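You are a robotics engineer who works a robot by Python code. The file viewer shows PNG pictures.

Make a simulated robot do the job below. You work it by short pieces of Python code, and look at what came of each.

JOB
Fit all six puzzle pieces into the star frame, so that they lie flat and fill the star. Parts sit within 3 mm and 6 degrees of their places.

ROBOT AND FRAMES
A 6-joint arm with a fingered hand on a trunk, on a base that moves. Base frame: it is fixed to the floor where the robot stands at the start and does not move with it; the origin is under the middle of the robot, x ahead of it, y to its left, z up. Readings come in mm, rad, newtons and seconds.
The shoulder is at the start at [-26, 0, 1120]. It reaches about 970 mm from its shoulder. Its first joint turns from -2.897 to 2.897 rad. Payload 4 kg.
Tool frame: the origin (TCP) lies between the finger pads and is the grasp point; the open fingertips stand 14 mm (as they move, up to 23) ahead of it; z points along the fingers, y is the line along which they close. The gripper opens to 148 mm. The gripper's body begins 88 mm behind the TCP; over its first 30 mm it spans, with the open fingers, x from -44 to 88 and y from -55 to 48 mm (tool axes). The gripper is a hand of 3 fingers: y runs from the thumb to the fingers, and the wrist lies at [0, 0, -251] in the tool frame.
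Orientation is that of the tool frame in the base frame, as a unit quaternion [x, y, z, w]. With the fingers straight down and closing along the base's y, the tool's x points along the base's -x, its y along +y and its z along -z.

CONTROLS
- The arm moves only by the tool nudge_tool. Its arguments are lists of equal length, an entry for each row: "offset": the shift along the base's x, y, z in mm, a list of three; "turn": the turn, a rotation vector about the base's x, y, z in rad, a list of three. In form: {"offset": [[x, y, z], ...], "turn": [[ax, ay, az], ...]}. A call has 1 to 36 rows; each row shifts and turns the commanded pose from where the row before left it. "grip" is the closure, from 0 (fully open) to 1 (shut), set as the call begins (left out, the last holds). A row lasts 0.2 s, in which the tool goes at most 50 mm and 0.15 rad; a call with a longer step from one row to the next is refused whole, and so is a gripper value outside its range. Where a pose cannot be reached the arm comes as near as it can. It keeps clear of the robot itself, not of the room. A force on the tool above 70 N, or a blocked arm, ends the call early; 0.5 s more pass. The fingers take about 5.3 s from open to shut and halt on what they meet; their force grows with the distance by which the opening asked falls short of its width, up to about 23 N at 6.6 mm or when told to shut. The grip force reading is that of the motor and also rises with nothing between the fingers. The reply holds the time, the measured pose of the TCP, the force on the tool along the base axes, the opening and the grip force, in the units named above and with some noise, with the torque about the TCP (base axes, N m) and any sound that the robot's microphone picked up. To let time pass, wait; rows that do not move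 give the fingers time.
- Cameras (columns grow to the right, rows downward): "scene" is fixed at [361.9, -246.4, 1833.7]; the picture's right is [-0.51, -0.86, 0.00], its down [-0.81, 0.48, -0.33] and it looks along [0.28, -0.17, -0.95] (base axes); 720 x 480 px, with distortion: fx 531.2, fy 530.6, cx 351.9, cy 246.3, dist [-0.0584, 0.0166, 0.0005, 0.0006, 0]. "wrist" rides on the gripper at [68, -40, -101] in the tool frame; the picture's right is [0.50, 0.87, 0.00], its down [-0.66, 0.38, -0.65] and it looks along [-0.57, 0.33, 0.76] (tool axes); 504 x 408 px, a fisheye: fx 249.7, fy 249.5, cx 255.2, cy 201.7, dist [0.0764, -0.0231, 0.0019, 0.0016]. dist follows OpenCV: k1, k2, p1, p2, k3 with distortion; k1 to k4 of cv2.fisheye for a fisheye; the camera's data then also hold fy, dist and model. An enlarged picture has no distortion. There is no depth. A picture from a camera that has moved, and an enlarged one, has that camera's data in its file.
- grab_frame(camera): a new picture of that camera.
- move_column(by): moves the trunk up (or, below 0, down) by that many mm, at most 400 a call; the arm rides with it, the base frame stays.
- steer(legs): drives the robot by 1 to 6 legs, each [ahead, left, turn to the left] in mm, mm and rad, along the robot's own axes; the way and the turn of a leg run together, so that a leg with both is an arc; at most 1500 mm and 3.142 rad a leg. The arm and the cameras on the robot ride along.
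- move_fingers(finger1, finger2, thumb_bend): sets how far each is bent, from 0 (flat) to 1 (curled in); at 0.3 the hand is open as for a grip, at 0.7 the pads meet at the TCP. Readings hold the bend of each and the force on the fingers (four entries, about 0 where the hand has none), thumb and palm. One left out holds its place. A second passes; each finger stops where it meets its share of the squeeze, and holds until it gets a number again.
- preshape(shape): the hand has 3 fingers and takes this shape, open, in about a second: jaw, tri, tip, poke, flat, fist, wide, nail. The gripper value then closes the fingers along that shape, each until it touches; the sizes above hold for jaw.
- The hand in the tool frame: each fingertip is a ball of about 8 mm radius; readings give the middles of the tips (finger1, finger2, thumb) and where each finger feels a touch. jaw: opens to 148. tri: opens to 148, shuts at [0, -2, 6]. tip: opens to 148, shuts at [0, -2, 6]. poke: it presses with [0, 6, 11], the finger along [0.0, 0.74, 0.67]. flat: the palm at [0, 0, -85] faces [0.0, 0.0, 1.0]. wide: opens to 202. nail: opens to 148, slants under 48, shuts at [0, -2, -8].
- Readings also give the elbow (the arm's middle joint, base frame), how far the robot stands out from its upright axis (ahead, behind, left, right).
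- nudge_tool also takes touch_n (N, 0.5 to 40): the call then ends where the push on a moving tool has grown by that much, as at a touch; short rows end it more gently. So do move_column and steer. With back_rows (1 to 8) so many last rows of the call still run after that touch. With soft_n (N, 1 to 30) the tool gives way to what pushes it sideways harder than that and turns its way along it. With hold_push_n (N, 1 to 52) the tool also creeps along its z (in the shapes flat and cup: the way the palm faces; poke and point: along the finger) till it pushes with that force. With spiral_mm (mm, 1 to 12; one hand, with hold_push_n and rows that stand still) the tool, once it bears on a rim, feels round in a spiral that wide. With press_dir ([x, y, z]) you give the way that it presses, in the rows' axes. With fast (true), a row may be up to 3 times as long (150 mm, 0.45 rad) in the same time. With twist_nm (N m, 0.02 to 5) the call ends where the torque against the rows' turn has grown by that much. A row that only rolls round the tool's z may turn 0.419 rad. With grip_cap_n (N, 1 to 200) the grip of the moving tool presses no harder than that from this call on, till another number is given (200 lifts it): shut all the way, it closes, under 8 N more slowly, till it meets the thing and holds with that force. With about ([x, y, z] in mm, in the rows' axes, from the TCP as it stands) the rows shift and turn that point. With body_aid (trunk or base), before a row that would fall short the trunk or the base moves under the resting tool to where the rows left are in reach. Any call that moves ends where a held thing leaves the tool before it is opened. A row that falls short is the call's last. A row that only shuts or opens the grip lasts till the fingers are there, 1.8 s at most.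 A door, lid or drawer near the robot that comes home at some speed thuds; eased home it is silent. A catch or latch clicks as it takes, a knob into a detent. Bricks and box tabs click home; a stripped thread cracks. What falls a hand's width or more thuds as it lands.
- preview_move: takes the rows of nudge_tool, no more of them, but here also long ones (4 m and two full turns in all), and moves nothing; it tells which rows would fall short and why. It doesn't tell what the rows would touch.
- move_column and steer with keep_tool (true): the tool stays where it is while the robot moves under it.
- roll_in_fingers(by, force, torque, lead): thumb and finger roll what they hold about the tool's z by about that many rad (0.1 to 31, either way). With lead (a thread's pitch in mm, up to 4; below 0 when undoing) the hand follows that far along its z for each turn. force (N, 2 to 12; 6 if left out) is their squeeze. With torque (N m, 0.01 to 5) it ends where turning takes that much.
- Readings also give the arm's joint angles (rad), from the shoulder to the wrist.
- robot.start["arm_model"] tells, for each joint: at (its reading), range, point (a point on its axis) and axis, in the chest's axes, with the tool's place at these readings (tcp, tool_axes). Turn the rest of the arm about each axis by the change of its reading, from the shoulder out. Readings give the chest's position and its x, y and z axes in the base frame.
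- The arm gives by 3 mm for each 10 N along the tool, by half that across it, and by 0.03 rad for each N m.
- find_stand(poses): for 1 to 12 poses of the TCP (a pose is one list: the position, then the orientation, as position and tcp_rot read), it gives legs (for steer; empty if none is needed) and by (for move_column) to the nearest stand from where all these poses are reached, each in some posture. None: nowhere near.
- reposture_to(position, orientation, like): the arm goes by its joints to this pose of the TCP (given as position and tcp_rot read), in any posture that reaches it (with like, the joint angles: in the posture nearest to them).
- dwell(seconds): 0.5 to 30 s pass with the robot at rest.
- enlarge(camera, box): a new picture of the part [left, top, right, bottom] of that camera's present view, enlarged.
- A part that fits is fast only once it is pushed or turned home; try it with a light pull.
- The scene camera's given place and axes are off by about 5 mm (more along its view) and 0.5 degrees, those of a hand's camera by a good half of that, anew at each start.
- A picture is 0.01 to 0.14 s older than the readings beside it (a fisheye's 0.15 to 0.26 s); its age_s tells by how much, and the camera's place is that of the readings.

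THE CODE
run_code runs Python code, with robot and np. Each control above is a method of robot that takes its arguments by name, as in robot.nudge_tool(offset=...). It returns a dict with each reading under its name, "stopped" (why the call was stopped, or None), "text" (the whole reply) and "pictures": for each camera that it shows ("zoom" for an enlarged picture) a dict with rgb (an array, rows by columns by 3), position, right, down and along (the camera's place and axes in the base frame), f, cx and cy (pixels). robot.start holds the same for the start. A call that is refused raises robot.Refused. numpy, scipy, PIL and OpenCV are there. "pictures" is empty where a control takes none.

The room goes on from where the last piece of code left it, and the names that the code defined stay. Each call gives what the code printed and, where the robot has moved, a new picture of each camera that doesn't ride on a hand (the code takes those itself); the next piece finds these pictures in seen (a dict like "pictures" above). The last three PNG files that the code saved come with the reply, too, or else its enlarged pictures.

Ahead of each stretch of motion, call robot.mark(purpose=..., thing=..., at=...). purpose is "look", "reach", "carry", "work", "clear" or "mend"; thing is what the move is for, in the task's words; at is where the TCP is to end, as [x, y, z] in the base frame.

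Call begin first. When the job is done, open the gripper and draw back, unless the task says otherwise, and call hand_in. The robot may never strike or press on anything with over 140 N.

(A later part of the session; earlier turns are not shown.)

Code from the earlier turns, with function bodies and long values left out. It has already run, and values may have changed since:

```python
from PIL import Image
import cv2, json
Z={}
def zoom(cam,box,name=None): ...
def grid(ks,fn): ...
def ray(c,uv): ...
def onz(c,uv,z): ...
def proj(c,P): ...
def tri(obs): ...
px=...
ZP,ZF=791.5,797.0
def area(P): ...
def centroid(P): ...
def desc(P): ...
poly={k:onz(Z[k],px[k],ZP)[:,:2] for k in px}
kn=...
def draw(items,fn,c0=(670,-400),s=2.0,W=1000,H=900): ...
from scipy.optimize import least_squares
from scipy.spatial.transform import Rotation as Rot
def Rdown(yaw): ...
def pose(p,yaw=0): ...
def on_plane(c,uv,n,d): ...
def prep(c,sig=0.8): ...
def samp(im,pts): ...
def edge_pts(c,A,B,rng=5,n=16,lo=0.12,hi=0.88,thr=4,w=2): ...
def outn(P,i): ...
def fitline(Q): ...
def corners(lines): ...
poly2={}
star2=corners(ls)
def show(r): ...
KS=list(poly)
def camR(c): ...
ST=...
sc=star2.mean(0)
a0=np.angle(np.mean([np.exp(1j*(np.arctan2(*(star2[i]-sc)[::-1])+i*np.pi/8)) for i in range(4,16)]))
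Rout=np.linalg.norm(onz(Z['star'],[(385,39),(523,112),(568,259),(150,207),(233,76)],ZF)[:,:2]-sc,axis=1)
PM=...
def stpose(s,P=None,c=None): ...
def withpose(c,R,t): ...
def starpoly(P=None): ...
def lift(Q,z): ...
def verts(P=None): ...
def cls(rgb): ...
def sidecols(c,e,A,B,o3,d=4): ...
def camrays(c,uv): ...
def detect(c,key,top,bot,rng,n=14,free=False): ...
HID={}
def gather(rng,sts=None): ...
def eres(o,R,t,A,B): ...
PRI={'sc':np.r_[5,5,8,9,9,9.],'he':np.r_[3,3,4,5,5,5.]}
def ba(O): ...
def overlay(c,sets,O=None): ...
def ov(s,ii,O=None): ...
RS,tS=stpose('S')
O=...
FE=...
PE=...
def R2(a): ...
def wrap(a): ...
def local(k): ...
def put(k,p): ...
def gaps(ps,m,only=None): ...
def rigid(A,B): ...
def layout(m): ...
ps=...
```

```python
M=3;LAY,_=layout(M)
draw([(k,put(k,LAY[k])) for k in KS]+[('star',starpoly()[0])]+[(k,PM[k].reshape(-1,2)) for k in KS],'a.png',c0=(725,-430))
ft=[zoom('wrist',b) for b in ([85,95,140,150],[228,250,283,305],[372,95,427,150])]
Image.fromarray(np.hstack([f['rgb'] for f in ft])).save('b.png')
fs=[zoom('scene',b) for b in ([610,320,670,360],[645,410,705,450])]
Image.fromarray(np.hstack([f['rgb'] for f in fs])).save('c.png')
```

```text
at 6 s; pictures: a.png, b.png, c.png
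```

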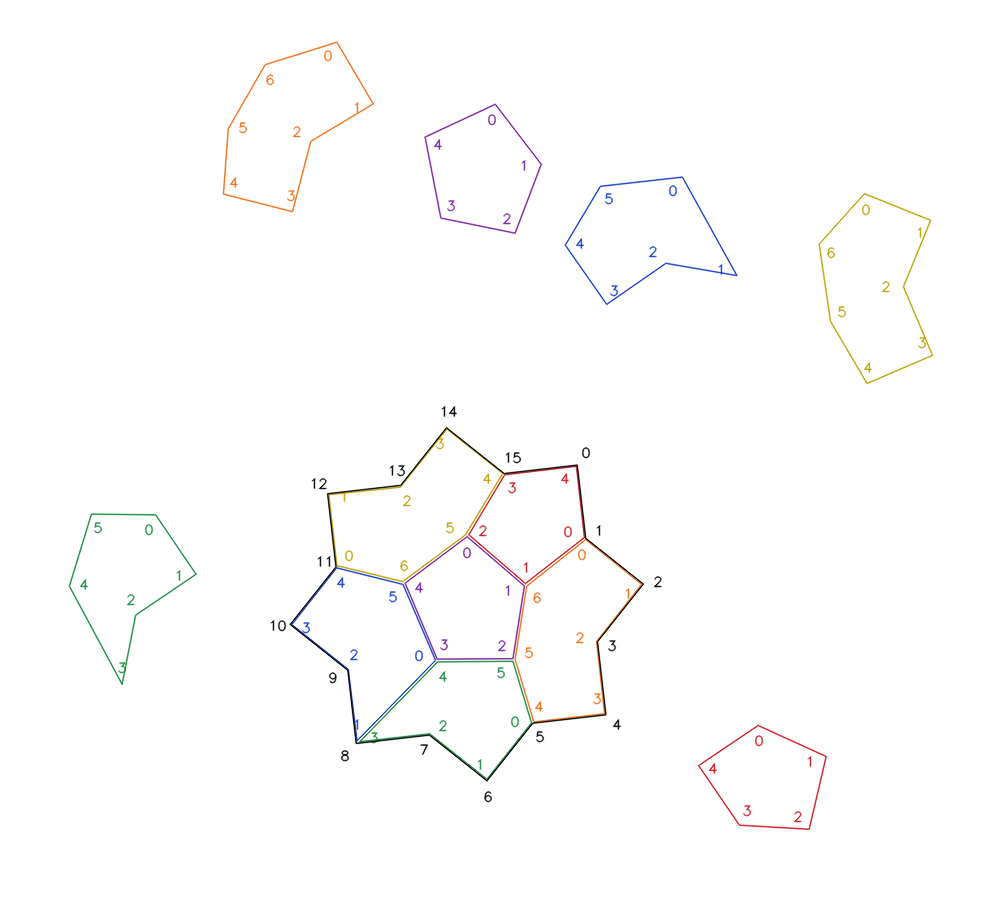

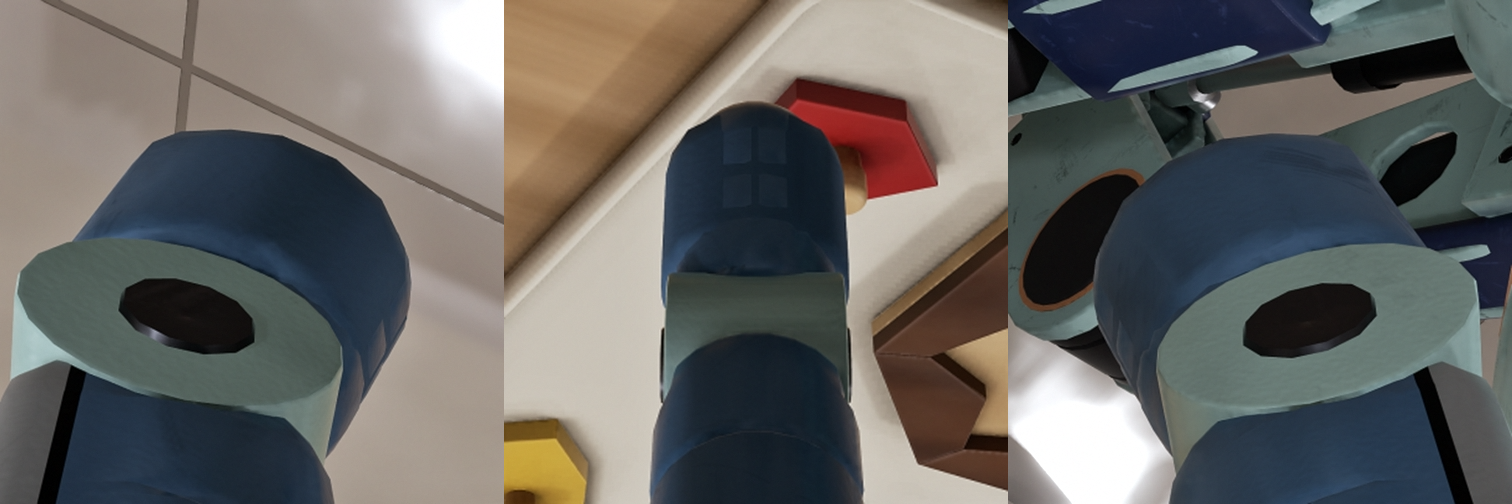

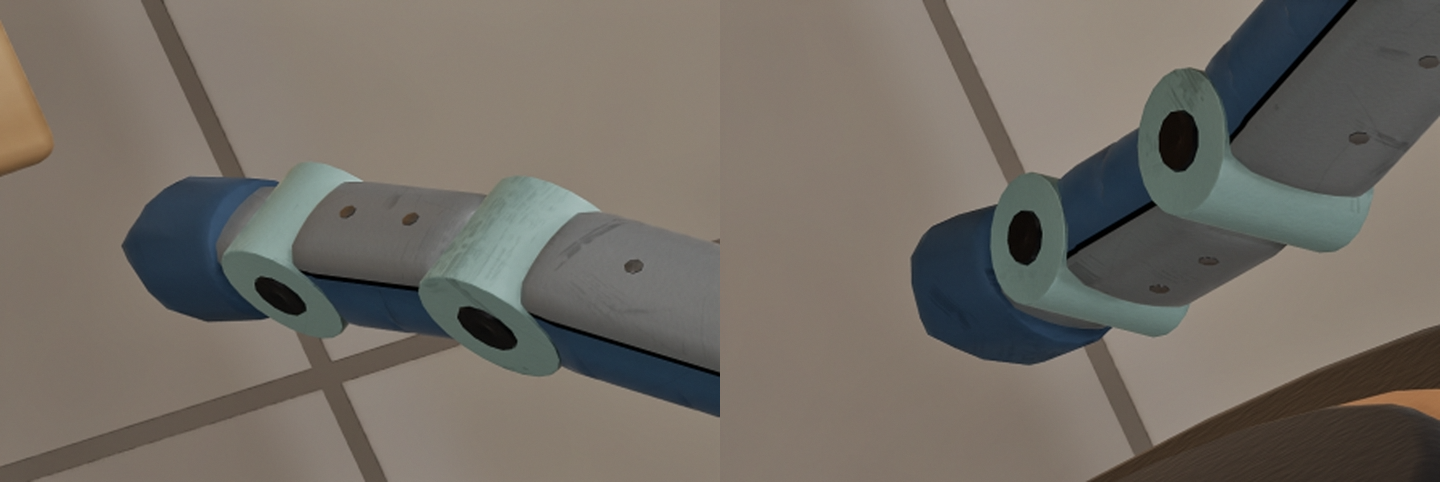

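```python
AM=robot.start['arm_model']
CH=dict(p=np.array([104.1,-270.5,1124.5]),R=np.array([[0.9583,-0.2507,-0.1371],[0.2531,0.9674,0.0],[0.1326,-0.0347,0.9906]]).T)
def fk(q,ch=None):
    ch=ch or CH;R=np.eye(3);t=np.zeros(3)
    for i in range(7):
        a=np.array(AM['axis'][i])
        if not a.any(): continue
        Ri=Rot.from_rotvec(a/np.linalg.norm(a)*(q[i]-AM['at'][i])).as_matrix();p=np.array(AM['point'][i]);t=t+R@(p-Ri@p);R=R@Ri
    return ch['p']+ch['R']@(t+R@AM['tcp']),Rot.from_matrix(ch['R']@R@np.array(AM['tool_axes']).T)
def ik(p,R,q0):
    def f(q):
        a,b=fk(q);return np.r_[a-p,(b*R.inv()).as_rotvec()*300,(q-q0)*1e-2]
    s=least_squares(f,np.array(q0,float));return s.x,np.linalg.norm(s.fun[:6])
Q=np.array([1.276,0.222,0.0,2.016,0.173,0.871,-2.955])
print(fk(Q)[0],fk(Q)[1].as_quat().tolist())
SH=CH['p']+CH['R']@[30,0,0]
KN={k:centroid(PM[k].reshape(-1,2)) for k in KS}
ZT=PM['z'][0]+PM['z'][1]
TIPZ=9.5
def lean(k,reach=715,h=11.5):
    d=KN[k]-SH[:2];D=np.linalg.norm(d);d=d/D
    th=np.arcsin(max(0,D-np.sqrt(reach**2-(SH[2]-ZT-h-258)**2))/260.5)
    return Rot.from_rotvec(np.array([d[1],-d[0],0])*th),np.degrees(th)
yaw=-0.256;q=Q
for k in ['red','yellow','orange','blue','green','purple']:
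    Lr,dg=lean(k);Rg=Lr*Rdown(yaw);pg=np.r_[KN[k],ZT+11.5]-Rg.apply([0,0,TIPZ]);d=wrap(LAY[k][2])
    Rp=Rot.from_euler('z',d)*Rg;pp=np.r_[LAY[k][:2],ZT+7+11.5]-Rp.apply([0,0,TIPZ])
    q1,e1=ik(pg,Rg,[0,.8,0,1.4,0,.8,-1.4-yaw]);q2,e2=ik(pp,Rp,[0,.8,0,1.4,0,.8,-1.4-yaw-d])
    print(k,round(dg,1),round(np.degrees(yaw)),pg,q1,round(e1,2),q2,round(e2,2));yaw+=d
    print('    nb',{j:(round(float(np.linalg.norm(LAY[j][:2]-LAY[k][:2]))),round(float(np.degrees(np.arctan2(*(LAY[j][:2]-LAY[k][:2])[::-1]))))) for j in KS if j!=k})
# knob size
c=withpose(Z['w2y'],*stpose('w2'));d=np.r_[KN['yellow'],ZT]-c['position'];d[2]=0;d/=np.linalg.norm(d)
print(ZT,tri([(c,(275,297)),(withpose(Z['yellow'],*stpose('S')),kn['yellow'])]),np.linalg.norm(np.diff(on_plane(c,[(256,290),(294,290)],d,d[:2]@KN['yellow']),axis=0)))
print('rim',tri([(c,(76,268)),(withpose(Z['yellow'],*stpose('S')),(935-390,35))]))
```

```text
[ 170.93 -697.87 1024.42] [0.12820198525997484, 0.9917480427560594, 0.00010483624512340809, 0.00024428321312761314]
red 0.0 -15 [ 560.24 -563.29  810.16] [ 0.33  0.72  0.    1.76  0.09  0.53 -1.97] 0.0 [ 0.04  0.82 -0.    1.48  0.01  0.71  0.44] 0.0
    nb {'orange': (59, -162), 'purple': (53, 143), 'blue': (101, 126), 'yellow': (59, 86), 'green': (102, 160)}
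yellow 9.4 -132 [ 805.87 -616.47  810.04] [ 0.21  1.27 -0.    0.52  0.03  1.05  0.26] 0.0 [ 0.01  0.83 -0.    1.47  0.23  0.77 -1.76] 0.0
    nb {'orange': (98, -127), 'purple': (54, -149), 'blue': (67, 161), 'red': (59, -94), 'green': (103, -166)}
orange 9.9 -14 [ 886.91 -323.93  810.02] [-0.19  1.27 -0.    0.52 -0.03  1.04 -1.38] 0.0 [ 0.15  0.68  0.    1.82  0.35  0.4  -2.42] 0.0
    nb {'purple': (53, 75), 'blue': (101, 92), 'yellow': (98, 53), 'red': (59, 18), 'green': (66, 127)}
blue 4.9 7 [ 831.82 -501.08  810.13] [ 0.05  1.27  0.    0.53  0.01  1.13 -2.  ] 0.0 [-0.13  0.68 -0.    1.81 -0.21  0.51 -0.36] 0.0
    nb {'orange': (101, -88), 'purple': (53, -71), 'yellow': (67, -19), 'red': (101, -54), 'green': (60, -127)}
green 0.0 -66 [ 661.87 -242.07  810.16] [-0.32  0.74 -0.    1.7  -0.08  0.57 -0.28] 0.0 [0.03 0.64 0.   1.89 0.01 0.47 0.56] 0.0
    nb {'orange': (66, -53), 'purple': (54, -3), 'blue': (60, 53), 'yellow': (103, 14), 'red': (102, -20)}
purple 7.3 -139 [ 863.48 -420.71  810.09] [-0.06  1.27  0.    0.53 -0.01  1.08  0.66] 0.0 [ 0.02  0.68 -0.    1.82  0.1   0.39  0.28] 0.0
    nb {'orange': (53, -105), 'blue': (53, 109), 'yellow': (54, 31), 'red': (53, -37), 'green': (54, 177)}
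789.1646739754666 (array([ 806.95, -616.76,  804.71]), [np.float64(0.11460215778459823), np.float64(0.11460215778423226)]) 14.400834723074015
rim (array([ 827.95, -691.24,  792.88]), [np.float64(0.2687108178426593), np.float64(0.26871081784257883)])
at 6 s; pictures: none, as the robot has not moved
```

```python
from scipy.spatial.transform import Slerp
from scipy.interpolate import BSpline
CMD=dict(p=np.array([170.2,-697.0,1024.0]),R=Rdown(-0.2562));LAST={}
def upd(r):
    global Q
    LAST.clear();LAST.update(r);Q=np.array(r['joint angles'])
    if r['stopped']: print('STOP:',r['stopped']);CMD.update(p=np.array(r['position'],float),R=Rot.from_quat(r['tcp_rot']))
def rows(p,R,via=(),n=None,rot=(0,1),vmax=42,wmax=0.13):
    C=np.array([CMD['p'],*via,p],float);deg=min(len(C)-1,3)
    b=BSpline(np.r_[[0]*deg,np.linspace(0,1,len(C)-deg+1),[1]*deg],C,deg);pts=b(np.linspace(0,1,400));s=np.r_[0,np.cumsum(np.linalg.norm(np.diff(pts,axis=0),axis=1)+1e-9)];s/=s[-1]
    rv=(R*CMD['R'].inv()).as_rotvec();n=n or 1
    while True:
        u=(np.arange(n)+.5)/n;v=np.minimum(1,np.minimum(u,1-u)/0.2+0.1);u=np.r_[0,np.cumsum(v)]/v.sum()
        P=np.stack([np.interp(u,s,pts[:,i]) for i in range(3)],1);a=np.clip((u-rot[0])/(rot[1]-rot[0]),0,1)
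        off=np.diff(P,axis=0);tr=np.diff(a)[:,None]*rv
        if np.linalg.norm(off,axis=1).max()<=vmax and np.linalg.norm(tr,axis=1).max()<=wmax: return off,tr
        n+=1
def go(p,R=None,via=(),n=None,rot=(0,1),still=0,vmax=42,**kw):
    R=CMD['R'] if R is None else R;p=np.array(p,float)
    off,tr=rows(p,R,via,n,rot,vmax);z=np.zeros((still,3))
    r=robot.nudge_tool(offset=np.vstack([off,z]).tolist(),turn=np.vstack([tr,z]).tolist(),**kw)
    CMD.update(p=p,R=R);e=np.array(r['position'])-p;er=(Rot.from_quat(r['tcp_rot'])*R.inv()).as_rotvec()*1000;upd(r)
    print('t',r['time_s'],'rows',len(off),'pos',r['position'],'err',e,er,'F',r['contact_force'],'w',r['grip_width'],'g',r['grasp_force'],r['finger forces']);return r
def mark(pu,th,p): robot.mark(purpose=pu,thing=th,at=[round(float(x),1) for x in p])
def wframe(fn=None):
    c=robot.grab_frame(camera='wrist')['pictures']['wrist']
    if fn: Image.fromarray(c['rgb']).resize((1008,816),Image.BICUBIC).save(fn)
    return c
def boxof(c,P,mar=8,mn=30):
    q=proj(c,P);a=q.min(0)-mar;b=q.max(0)+mar;m=(a+b)/2;h=np.maximum((b-a)/2,mn/2)
    return [int(max(0,m[0]-h[0])),int(max(0,m[1]-h[1])),int(min(504,m[0]+h[0])),int(min(408,m[1]+h[1]))]
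mark('reach','red puzzle piece',[*KN['red'],810])
r=robot.preshape(shape='tri');upd(r);print(r['position'],r['fingertips'])
r=go([*KN['red'],865],Rdown(-0.256),via=[[520,-577,940]],n=18,grip=0.76)
print(r['text'])
W3=wframe('a.png')
```

```text
[169.7, -696.7, 1023.5] [[70.8, 40.9, 6.4], [-70.7, 41.4, 5.5], [-0.2, -81.5, 5.9]]
t 11.2 rows 18 pos [559.2, -563.7, 865.8] err [-1.04 -0.41  0.8 ] [ 0.    0.   -0.65] F [-0.6, 0.3, -0.2] w 35.3 g 0.1 [0.0, 0.0, 0.1, 0.0, 0.0, 0.1]
time_s: 11.2
position: [559.2, -563.7, 865.8]
tcp_rot: [0.128, 0.992, 0.0, 0.0]
contact_force: [-0.6, 0.3, -0.2]
wrist_torque: [0.01, -0.02, 0.04]
grip_width: 35.3
grasp_force: 0.1
shape: tri
bend: [0.6, 0.6, 0.6]
finger forces: [0.0, 0.0, 0.1, 0.0, 0.0, 0.1]
fingertips: [[22.0, 12.8, 5.6], [-22.5, 13.4, 6.5], [-0.1, -25.8, 6.9]]
joint angles: [0.339, 0.606, 0.0, 1.773, 0.077, 0.635, -1.967]
elbow: [368.7, -425.8, 1373.8]
joints allow a turn about the tool's z of: [4.887, -1.047]
trunk travel left (down, up): [-270.0, 47.0]
robot x, y, heading: [156.4, -283.9, -0.261]
stands out: [521.0, 281.0, 362.0, 260.0]
chest position: [104.1, -270.5, 1124.5]
chest axes: [[0.9583, -0.2507, -0.137], [0.2531, 0.9674, 0.0], [0.1326, -0.0347, 0.9906]]
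stops so far: 1
at 11 s; pictures: scene, a.png
```

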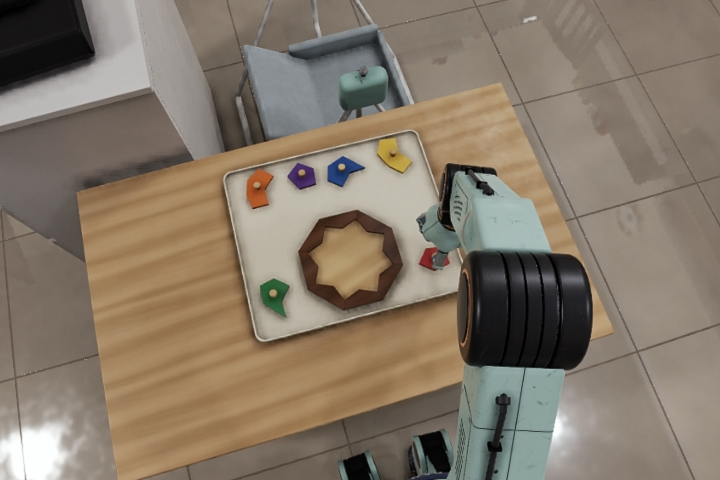

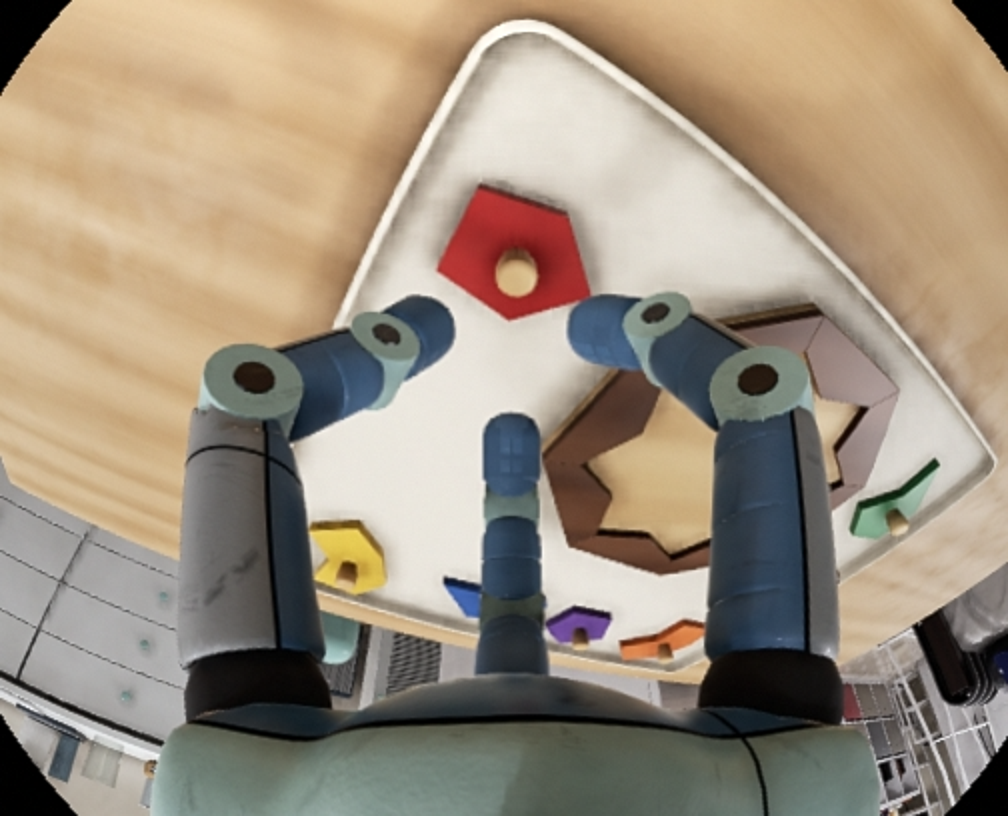

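```python
TIPZ=6.0
ST['w3']=[zoom('wrist',b) for b in ([208,80,305,170],[265,170,365,295],[355,145,455,260],[420,222,476,276],[150,252,200,302],[215,282,245,312],[268,295,358,338])]
PM['nw3']=np.zeros(6)
for rng in (14,8,4,3):
    O=gather(min(rng,3),['S','w0','w1','w2'])+gather(rng,['w3']);ba(O)
print({k:v for k,v in PM.items() if k not in KS})
for k in KS: Qq=PM[k].reshape(-1,2);print(k,centroid(Qq),area(Qq),*desc(Qq))
Image.fromarray(np.vstack([np.hstack([ov('w3',0,O),ov('w3',1,O)]),np.hstack([ov('w3',2,O),ST['w3'][3]['rgb']])])).save('a.png')
fz=zoom('wrist',[170,130,340,260]);c=withpose(fz,*stpose('x',c=fz))
Rt=Rot.from_quat(LAST['tcp_rot']);im=fz['rgb'].copy()
for an in (30,150,270):
    P=np.array(LAST['position'])+Rt.apply([25.7*np.cos(np.radians(an)),25.7*np.sin(np.radians(an)),6]);u=proj(c,P)[0];rad=8*c['f']/np.linalg.norm(P-c['position'])
    cv2.circle(im,(int(u[0]*16),int(u[1]*16)),int(rad*16),(255,255,0),1,cv2.LINE_AA,4)
Image.fromarray(im).resize((1008,1008),Image.BICUBIC).save('b.png')
print(Rt.inv().apply(c['position']-np.array(LAST['position'])))
```

```text
4704 {'S': 0.046, 'w0': 0.037, 'w1': 0.044, 'w2': 0.094, 'w3': 0.059}
4817 {'S': 0.048, 'w0': 0.036, 'w1': 0.044, 'w2': 0.092, 'w3': 0.054}
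4826 {'S': 0.047, 'w0': 0.036, 'w1': 0.045, 'w2': 0.092, 'w3': 0.051}
4838 {'S': 0.047, 'w0': 0.036, 'w1': 0.045, 'w2': 0.092, 'w3': 0.05}
{'sc': array([-3.85,  5.63,  1.84, -1.13,  0.09, -4.3 ]), 'he': array([ 4.48, -0.12, -2.53,  1.27,  4.54,  0.02]), 'star': array([ 644.08, -407.02,  -66.63,   62.61,  108.35]), 'z': array([782.73,   7.74,  12.85,   5.89]), 'nw0': array([-0.41, -0.27, -0.44, -0.23,  0.23, -0.47]), 'nw1': array([-0.07,  0.21, -0.38,  0.68, -1.09,  0.69]), 'nw2': array([-0.07,  0.26, -0.14, -0.55, -0.56,  0.31]), 'nw3': array([ 0.57, -0.24,  0.98,  0.1 ,  1.4 , -0.48])}
orange [ 883.22 -317.  ] -3497.8818365261977 [35.73 36.2  36.35 35.6  32.57 36.95 37.47] [103.04  90.45 224.54  90.16 100.19 154.29 137.32]
purple [ 859.95 -413.71] -2510.361744947877 [37.63 36.77 37.71 41.18 38.63] [102.47 121.79  99.25 112.58 103.92]
blue [ 829.66 -496.51] -2883.584289551538 [55.77 29.2  32.76 39.76 26.61 41.18] [112.54  51.14 218.16  98.64 112.44 127.07]
yellow [ 803.71 -609.61] -3537.133762593061 [35.68 35.86 37.23 35.58 35.72 39.06 33.76] [109.96  89.52 225.09  90.22  97.21 158.19 129.81]
red [ 557.27 -557.12] -2196.097388547001 [37.32 37.18 34.85 35.99 35.71] [121.59 101.29  99.85 127.72  89.55]
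green [ 656.9  -236.43] -2746.1387266027014 [35.8  36.39 35.12 55.54 37.61 32.02] [124.94  89.87 224.84  39.34 134.67 106.34]
[  73.43  -37.61 -103.34]
at 11 s; pictures: a.png, b.png
```

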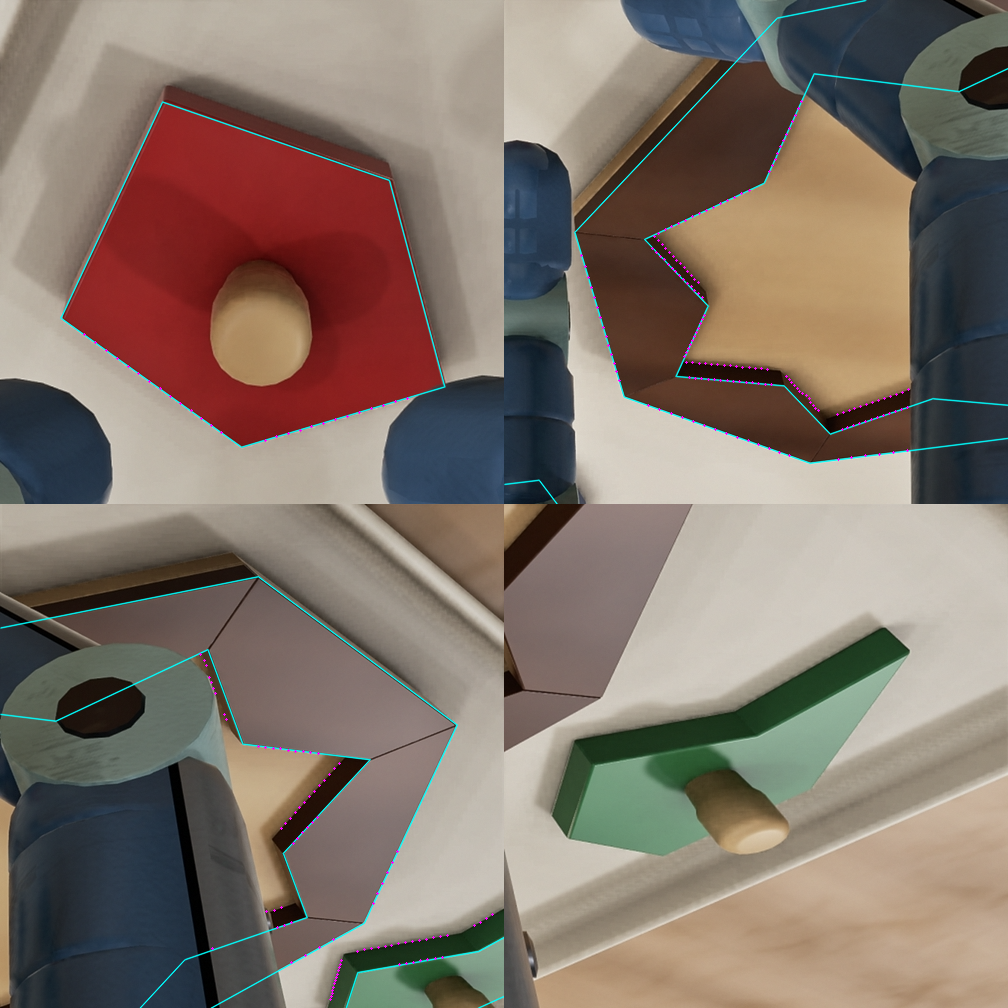

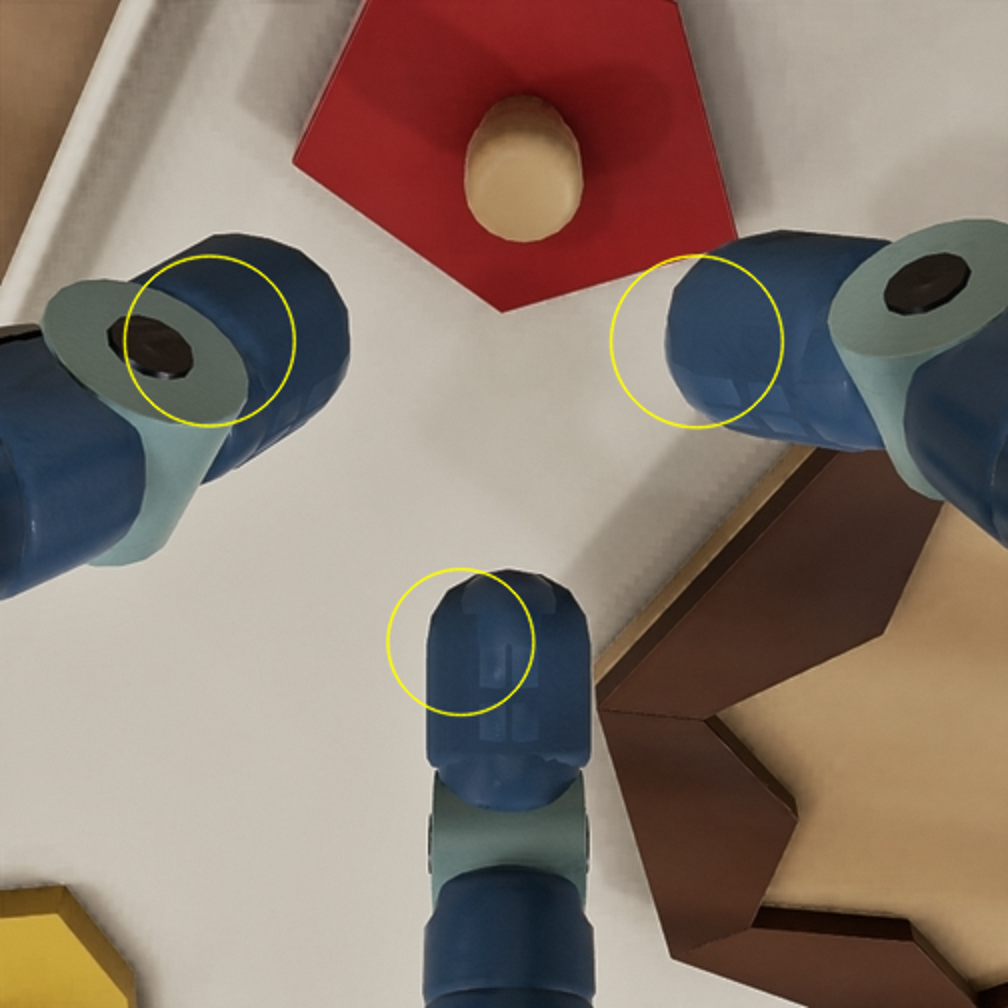

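```python
def detect(c,key,top,bot,rng,n=14,free=False):
    out=[];N=len(top);im=prep(c)
    for i in range(N):
        j=(i+1)%N
        if min((top[i]-c['position'])@c['along'],(top[j]-c['position'])@c['along'])<15: continue
        o=np.cross(top[i]-bot[i],top[j]-top[i]);o/=np.linalg.norm(o)
        if key=='in': o=-o
        vis=o@(c['position']-top[i])>0
        a,b,m=proj(c,np.array([top[i],top[j],(bot[i]+bot[j])/2]));t=(b-a)/np.linalg.norm(b-a);wd=abs((m-a)@[-t[1],t[0]])
        v=c['position']-(top[i]+top[j])/2;gr=o@v/np.linalg.norm(v)
        if vis and wd<6: continue
        if key=='out' and vis: continue
        for lev in ([0,1] if vis else [1]):
            if vis and lev==1 and wd<rng+5: continue
            if vis and lev==0 and gr<0.17: continue
            A,B=(top if lev else bot)[[i,j]]
            e=edge_pts(c,A,B,rng=rng,n=n,thr=3)
            if not len(e): continue
            ci,co=sidecols(c,e,A,B,o);own='frame' if key in('in','out') else key
            if vis and lev==0 and own!='frame':
                ok=cls(samp(im,proj(c,top[i]+(top[j]-top[i])*e[:,3:4]-o*1.5)))[own]&(free|co['light'])
            elif vis and lev==1: ok=ci[own]&~co['light']
            else: ok=ci[own]&(~co[own] if free else co['light'])
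            if ok.sum()>=2: out.append(dict(key=key,i=i,j=j,lev=lev,vis=vis,uv=e[ok,:2],s=e[ok,3],rays=camrays(c,e[ok,:2]),w=0.5 if vis else 1.0))
    return out
# camera as reported, in the tool frame
RTC=np.array([[0.5,0.8660,0],[-0.6553,0.3783,-0.6538],[-0.5662,0.3269,0.7566]]).T;u_,_,v_=np.linalg.svd(RTC);RTC=u_@v_
TTC=(camR(fz)@RTC.T).T@(fz['position']-np.array(LAST['position']));print(TTC)
HE0=np.array([0,-0.1,-2.5,1.2,0,0]);HES=np.array([.3,1,1.5,3,2,2]);NS={'nw0':np.r_[2,2,.7,1.5,1.5,4],'nw1':np.r_[2,2,.7,1.5,1.5,4],'nw2':np.r_[1,1,.7,1.5,1.5,2]}
def ba(O):
    keys=list(PM);sz=np.cumsum([0]+[len(PM[k]) for k in keys]);x0=np.concatenate([PM[k] for k in keys])
    V=verts();vk=list(V);off=dict(zip(vk,np.cumsum([0]+[len(V[k]) for k in vk])));sl=list(ST)
    rep=lambda f:np.concatenate([np.full(len(o['uv']),f(o)) for o in O])
    ia=rep(lambda o:off[o['key'],o['lev']]+o['i']);ib=rep(lambda o:off[o['key'],o['lev']]+o['j']);si=rep(lambda o:sl.index(o['st']));w=rep(lambda o:o['w']);rays=np.vstack([o['rays'] for o in O])
    def raw(P):
        V=verts(P);VV=np.vstack([V[k] for k in vk]);ps=[stpose(s,P) for s in sl];R=np.array([p[0] for p in ps])[si];t=np.array([p[1] for p in ps])[si]
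        d=np.einsum('nij,nj->ni',R,rays);n=np.cross(d,VV[ib]-VV[ia]);n/=np.linalg.norm(n,axis=1)[:,None];return (n*(VV[ia]-t)).sum(1)
    def un(x): return {k:x[sz[i]:sz[i+1]] for i,k in enumerate(keys)}
    def f(x):
        P=un(x);r=raw(P)/0.2;r=np.sign(r)*np.sqrt(np.log1p(r*r))*w*0.6
        pr=[P['sc']/PRI['sc'],(P['he']-HE0)/HES]+[P[k]/NS.get(k,np.r_[.5,.5,.5,1,1,1]) for k in keys if k[0]=='n']+[(x-x0)/50]
        for k in KS: d=(P[k]-PM[k]).reshape(-1,2);pr.append((d-d.mean(0)).ravel()/1.0)
        return np.concatenate([r]+pr)
    s=least_squares(f,x0,max_nfev=25);PM.update({k:v.copy() for k,v in un(s.x).items()});r=raw(PM)
    print(len(r),{st:round(float(np.median(np.abs(r[si==i]))),3) for i,st in enumerate(sl)})
PM['blue']=onz(withpose(Z['blue'],*stpose('S')),px['blue'],PM['z'][0]+PM['z'][1])[:,:2].ravel()
for rng in (4,3,3):
    O=gather(rng);ba(O)
def rep_():
    print({k:v for k,v in PM.items() if k not in KS})
    for k in KS: Qq=PM[k].reshape(-1,2);print(k,centroid(Qq),round(area(Qq)),*desc(Qq))
rep_()
c3=withpose(ST['w3'][0],*stpose('w3'));cS=withpose(Z['red'],*stpose('S'))
print('knob',tri([(c3,(261,338)),(cS,kn['red'])]),np.linalg.norm(np.diff(onz(c3,[(211,328),(312,328)],803),axis=0)))
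print('knob',tri([(withpose(ST['w3'][3],*stpose('w3')),(756-504,832-504)),(withpose(Z['green'],*stpose('S')),kn['green'])]))
```

```text
[  69.73  -40.6  -101.47]
4794 {'S': 0.047, 'w0': 0.033, 'w1': 0.039, 'w2': 0.092, 'w3': 0.051}
4904 {'S': 0.045, 'w0': 0.033, 'w1': 0.038, 'w2': 0.092, 'w3': 0.048}
4907 {'S': 0.045, 'w0': 0.033, 'w1': 0.038, 'w2': 0.092, 'w3': 0.048}
{'sc': array([-1.31,  2.91,  2.67, -0.77,  0.58, -3.3 ]), 'he': array([ 0.  ,  0.02, -2.52,  1.55,  3.29,  0.96]), 'star': array([ 645.41, -411.37,  -66.73,   62.65,  108.4 ]), 'z': array([782.54,   7.75,  12.84,   5.89]), 'nw0': array([-2.11,  0.03, -0.54, -0.14, -0.1 , -0.26]), 'nw1': array([-0.64,  0.68, -0.73,  1.12, -1.51,  1.12]), 'nw2': array([-0.67,  0.76, -0.38, -0.3 , -0.97,  0.72]), 'nw3': array([ 0.36, -0.26,  0.86,  0.45,  1.37,  0.12])}
orange [ 884.75 -321.56] -3500 [35.74 36.21 36.33 35.62 32.59 36.96 37.5 ] [103.    90.45 224.56  90.24 100.09 154.3  137.35]
purple [ 861.39 -418.29] -2511 [37.64 36.73 37.77 41.14 38.67] [102.46 121.81  99.25 112.59 103.89]
blue [ 829.89 -498.57] -3080 [55.85 35.75 36.05 35.98 33.83 41.16] [112.54  50.91 225.05  89.86 114.42 127.22]
yellow [ 804.88 -614.31] -3579 [36.4  36.5  36.53 35.99 34.57 40.21 33.78] [110.09  89.14 225.46  89.91  97.61 157.96 129.81]
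red [ 558.31 -561.35] -2210 [37.32 37.32 35.19 35.86 35.91] [121.58 101.31  99.8  127.5   89.81]
green [ 658.38 -240.76] -2750 [35.85 36.57 34.86 55.57 37.58 32.05] [124.96  90.09 224.66  39.3  134.72 106.26]
knob (array([ 558.01, -561.33,  805.25]), [np.float64(0.0705200771968642), np.float64(0.07052007719647778)]) 15.077153008639357
knob (array([ 657.16, -240.91,  805.45]), [np.float64(0.11969850044441001), np.float64(0.11969850044435658)])
at 11 s; pictures: none, as the robot has not moved
```

```python
def knobs():
    zt=PM['z'][0]+PM['z'][1]
    return {k:onz(withpose(Z[k],*stpose('S')),kn[k],zt+15)[0,:2] for k in KS},zt
KN,ZT=knobs();print({k:KN[k]-centroid(PM[k].reshape(-1,2)) for k in KS})
r=go([*KN['red'],ZT+10+TIPZ],n=6)
wframe('a.png')
r=go(CMD['p'],grip=1.0,grip_cap_n=12)
print(r['text'])
W4=wframe('b.png')
```

```text
{'orange': array([-0.81, -0.05]), 'purple': array([-0.19, -0.02]), 'blue': array([-0.06, -0.19]), 'yellow': array([0.01, 0.22]), 'red': array([-0.37,  0.08]), 'green': array([-1.3, -0.1])}
t 12.9 rows 6 pos [557.3, -560.2, 807.0] err [-0.64  1.07  0.7 ] [0.   0.   1.34] F [0.7, -0.5, 3.1] w 35.5 g 0.0 [1.6, 1.1, 0.0, 0.0, 0.1, 0.1]
t 14.6 rows 1 pos [557.2, -560.4, 806.5] err [-0.74  0.87  0.2 ] [0.   0.   1.34] F [-0.6, -1.0, 2.5] w 11.0 g 12.4 [11.9, 10.6, 0.0, 0.0, 12.2, 0.0]
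time_s: 14.6
position: [557.2, -560.4, 806.5]
tcp_rot: [0.127, 0.992, 0.0, 0.0]
contact_force: [-0.6, -1.0, 2.5]
mean force: [0.1, 0.28, 3.37]
wrist_torque: [-0.02, 0.0, 0.03]
grip_width: 11.0
grasp_force: 12.4
shape: tri
bend: [0.68, 0.68, 0.66]
finger forces: [11.9, 10.6, 0.0, 0.0, 12.2, 0.0]
fingertips: [[12.0, 7.4, 6.8], [-9.7, 6.3, 6.0], [0.1, -13.6, 5.0]]
touch: [[7.0, 4.1, 6.3], [-6.2, 3.0, 5.9], [-0.1, -8.1, 5.5]]
joint angles: [0.33, 0.723, 0.0, 1.768, 0.089, 0.524, -1.976]
elbow: [394.4, -435.1, 1338.5]
joints allow a turn about the tool's z of: [4.887, -1.047]
trunk travel left (down, up): [-270.0, 47.0]
robot x, y, heading: [156.4, -284.0, -0.261]
stands out: [516.0, 281.0, 362.0, 260.0]
chest position: [104.0, -270.4, 1124.5]
chest axes: [[0.9583, -0.2507, -0.137], [0.2531, 0.9674, -0.0001], [0.1325, -0.0346, 0.9906]]
stops so far: 1
at 15 s; pictures: scene, a.png, b.png
```

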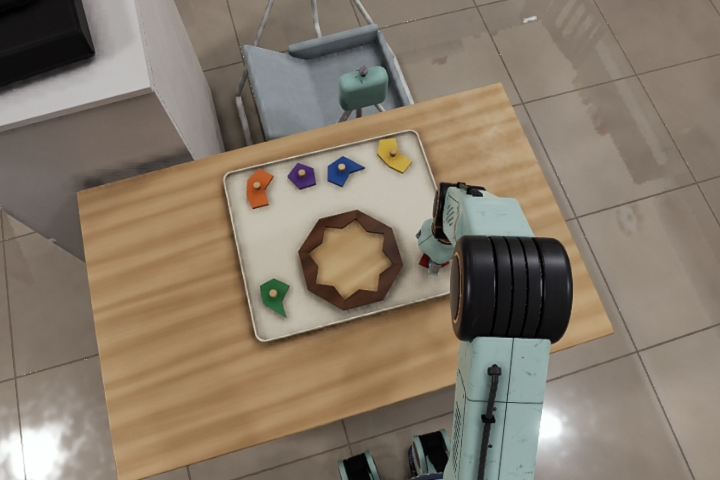

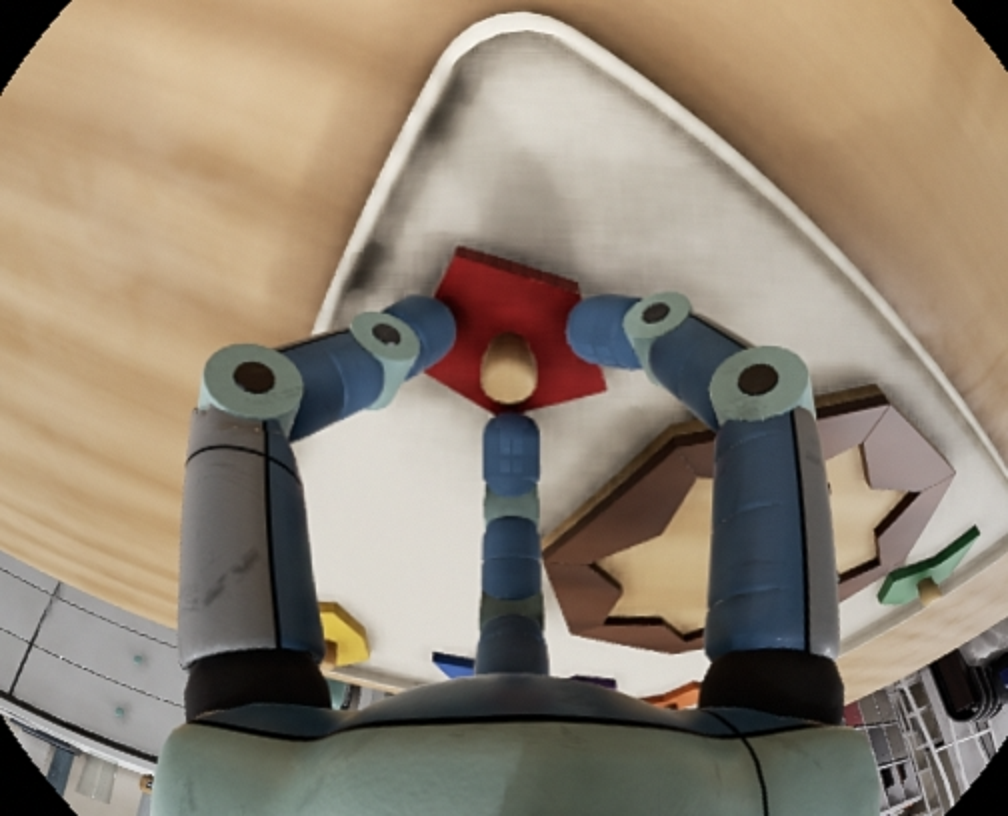

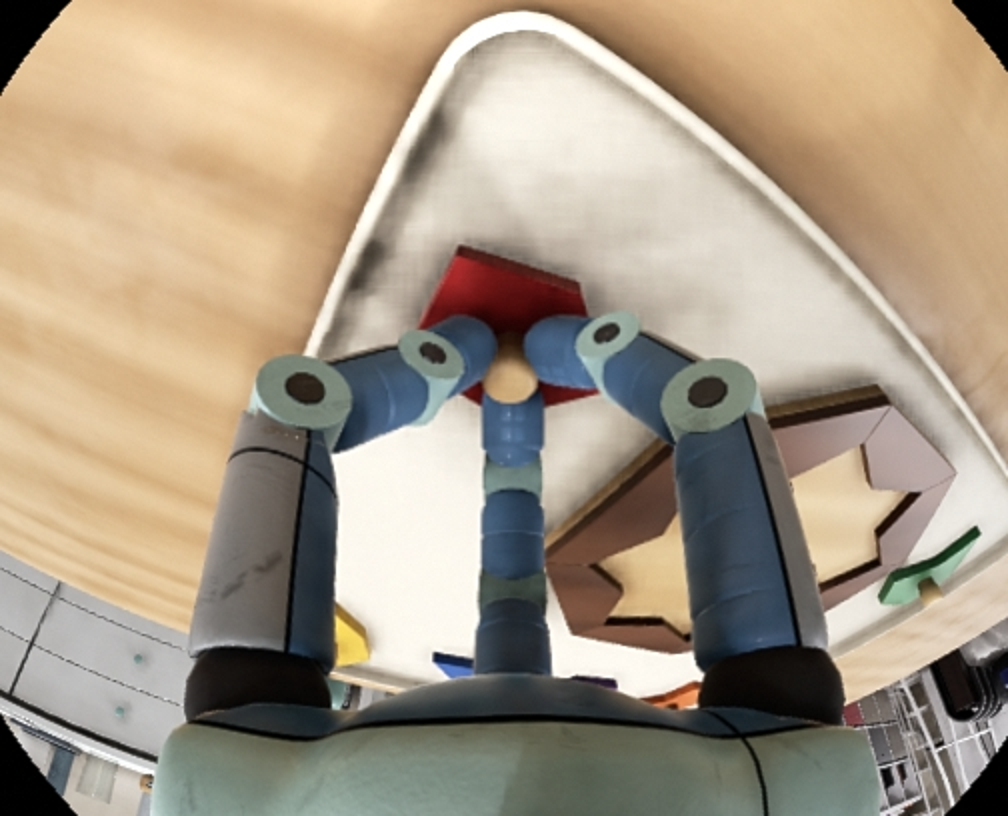

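```python
LOC={k:PM[k].reshape(-1,2)-KN[k] for k in KS}
def local(k): return LOC[k]
LAY,g_=layout(M);print(g_)
edge_pts.__defaults__=(5,16,0.06,0.94,4,2)
TTC=np.array([69.1,-40.6,-103.35])
def heT():
    h=PM['he'];return RTC@Rot.from_rotvec(h[3:]/1000).as_matrix(),TTC+RTC@h[:3]
def cam_from_tool(p,R):
    Rh,th=heT();Rm=R.as_matrix();return Rm@Rh,p+Rm@th
def tool_from_cam(Rc,tc):
    Rh,th=heT();Rm=Rc@Rh.T;return tc-Rm@th,Rot.from_matrix(Rm)
def body(k,p,R): # origin: foot of the knob on the top face
    return R.apply(lift(LOC[k],0))+p,R.apply(lift(LOC[k],-PM['z'][1]))+p
def rob(r,s): r=r/s;return np.sign(r)*np.sqrt(np.log1p(r*r))
def fit_piece(k,ims,Rc,tc,p,R,sig=(2,2,2,50,50,50),rngs=(14,9,5,3),free=True):
    sig=np.array(sig,float);x=np.zeros(6);cs=[withpose(c,Rc,tc) for c in ims]
    ap=lambda x:(p+x[:3],Rot.from_rotvec(x[3:]/1000)*R)
    for rng in rngs:
        tb=body(k,*ap(x));O=[]
        for ii,c in enumerate(cs):
            for o in detect(c,k,*tb,rng,n=40,free=free): o['im']=ii;O.append(o)
        def raw(x):
            tb=body(k,*ap(x))[::-1];return np.concatenate([eres(o,Rc,tc,tb[o['lev']][o['i']],tb[o['lev']][o['j']]) for o in O])
        w=np.concatenate([np.full(len(o['uv']),o['w']) for o in O])
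        s=least_squares(lambda x:np.r_[rob(raw(x),0.04*rng)*w*.6,x/sig],x);x=s.x
    sd=np.sqrt(np.diag(np.linalg.inv(s.jac.T@s.jac)))
    print(' fit',k,len(w),'med %.3f'%np.median(np.abs(raw(x))),'d',x,'sd',sd)
    return *ap(x),O
PL={}
def zfloor(): z=PM['z'];return z[0]+z[2]-z[3]
def placed_body(k,q=None):
    q=PL[k] if q is None else q;return body(k,np.r_[q[:2],zfloor()+PM['z'][1]],Rot.from_euler('z',q[2]))
def fit_cam(ims,Rc,tc,sig=(1.5,1.5,1.5,3,3,3),rngs=(12,7,4,3),extra=()):
    sig=np.array(sig,float);pk=list(PL);x=np.zeros(6+3*len(pk));V0=verts();sg=np.r_[sig,np.tile([.7,.7,15],len(pk))]
    ap=lambda x:(Rot.from_rotvec(x[3:6]/1000).as_matrix()@Rc,tc+x[:3])
    def VV(x):
        V=dict(V0)
        for i,k in enumerate(pk): V[k,1],V[k,0]=placed_body(k,PL[k]+x[6+3*i:9+3*i]*[1,1,1e-3])
        return V
    for rng in rngs:
        O=[];V=VV(x)
        for ii,c0 in enumerate(ims):
            c=withpose(c0,*ap(x))
            for key in ['in','out']+pk+list(extra):
                for o in detect(c,key,V[key,1],V[key,0],rng,n=20,free=key in pk):
                    if key=='in' and any((j+2*M)%16==o['i'] for k in pk for _,j in FE[k]): continue
                    if key in pk and o['lev']==0: continue
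                    o['im']=ii;O.append(o)
        def raw(x):
            R,t=ap(x);V=VV(x);return np.concatenate([eres(o,R,t,V[o['key'],o['lev']][o['i']],V[o['key'],o['lev']][o['j']]) for o in O])
        w=np.concatenate([np.full(len(o['uv']),o['w']) for o in O])
        s=least_squares(lambda x:np.r_[rob(raw(x),0.04*rng)*w*.6,x/sg],x);x=s.x
    sd=np.sqrt(np.diag(np.linalg.inv(s.jac.T@s.jac)))
    print(' cam',len(w),'med %.3f'%np.median(np.abs(raw(x))),'d',x,'sd',sd[:6])
    return *ap(x),O,{k:PL[k]+x[6+3*i:9+3*i]*[1,1,1e-3] for i,k in enumerate(pk)}
def tiles(ims,fn,cols=2):
    ims=[cv2.copyMakeBorder(i,0,max(0,504-i.shape[0]),0,max(0,504-i.shape[1]),0) for i in ims]
    while len(ims)%cols: ims.append(np.zeros_like(ims[0]))
    Image.fromarray(np.vstack([np.hstack(ims[i:i+cols]) for i in range(0,len(ims),cols)])).save(fn)
ST['w4']=[zoom('wrist',b) for b in ([268,205,368,335],[365,185,482,305],[435,258,494,310])];PM['nw4']=np.zeros(6);HID['w4']=['red','blue','purple','orange','yellow']
Rc0,tc0=cam_from_tool(CMD['p'],CMD['R'])
Rc,tc,Oc,_=fit_cam(ST['w4'],Rc0,tc0,extra=['green']);print('reported-cmd',stpose('w4')[1]-tc0)
hz=[zoom('wrist',[195,110,315,225])]
pp,Rp,Op=fit_piece('red',hz,Rc,tc,np.r_[KN['red'],ZT],Rot.identity())
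pt,Rt=tool_from_cam(Rc,tc);HELD=(Rt.inv().apply(pp-pt),Rt.inv()*Rp);print(HELD[0])
V=verts()
tiles([overlay(withpose(hz[0],Rc,tc),[(body('red',pp,Rp)[0],(0,255,255))],Op)]+[overlay(withpose(c,Rc,tc),[(V['in',1],(0,255,255))],[o for o in Oc if o['im']==i]) for i,c in enumerate(ST['w4'])],'a.png')
```

```text
[0.6  1.06]
 cam 373 med 0.028 d [-0.44 -0.06 -2.04  0.06 -1.47  0.21] sd [0.22 0.16 0.15 0.42 0.43 0.82]
reported-cmd [-1.41 -0.35 -1.14]
 fit red 103 med 0.020 d [-0.03 -0.16 -0.59  5.36 -8.67 -4.73] sd [ 0.35  0.65  0.63 31.46 10.52 16.64]
[-0.25 -0.06 14.67]
at 15 s; pictures: a.png
```

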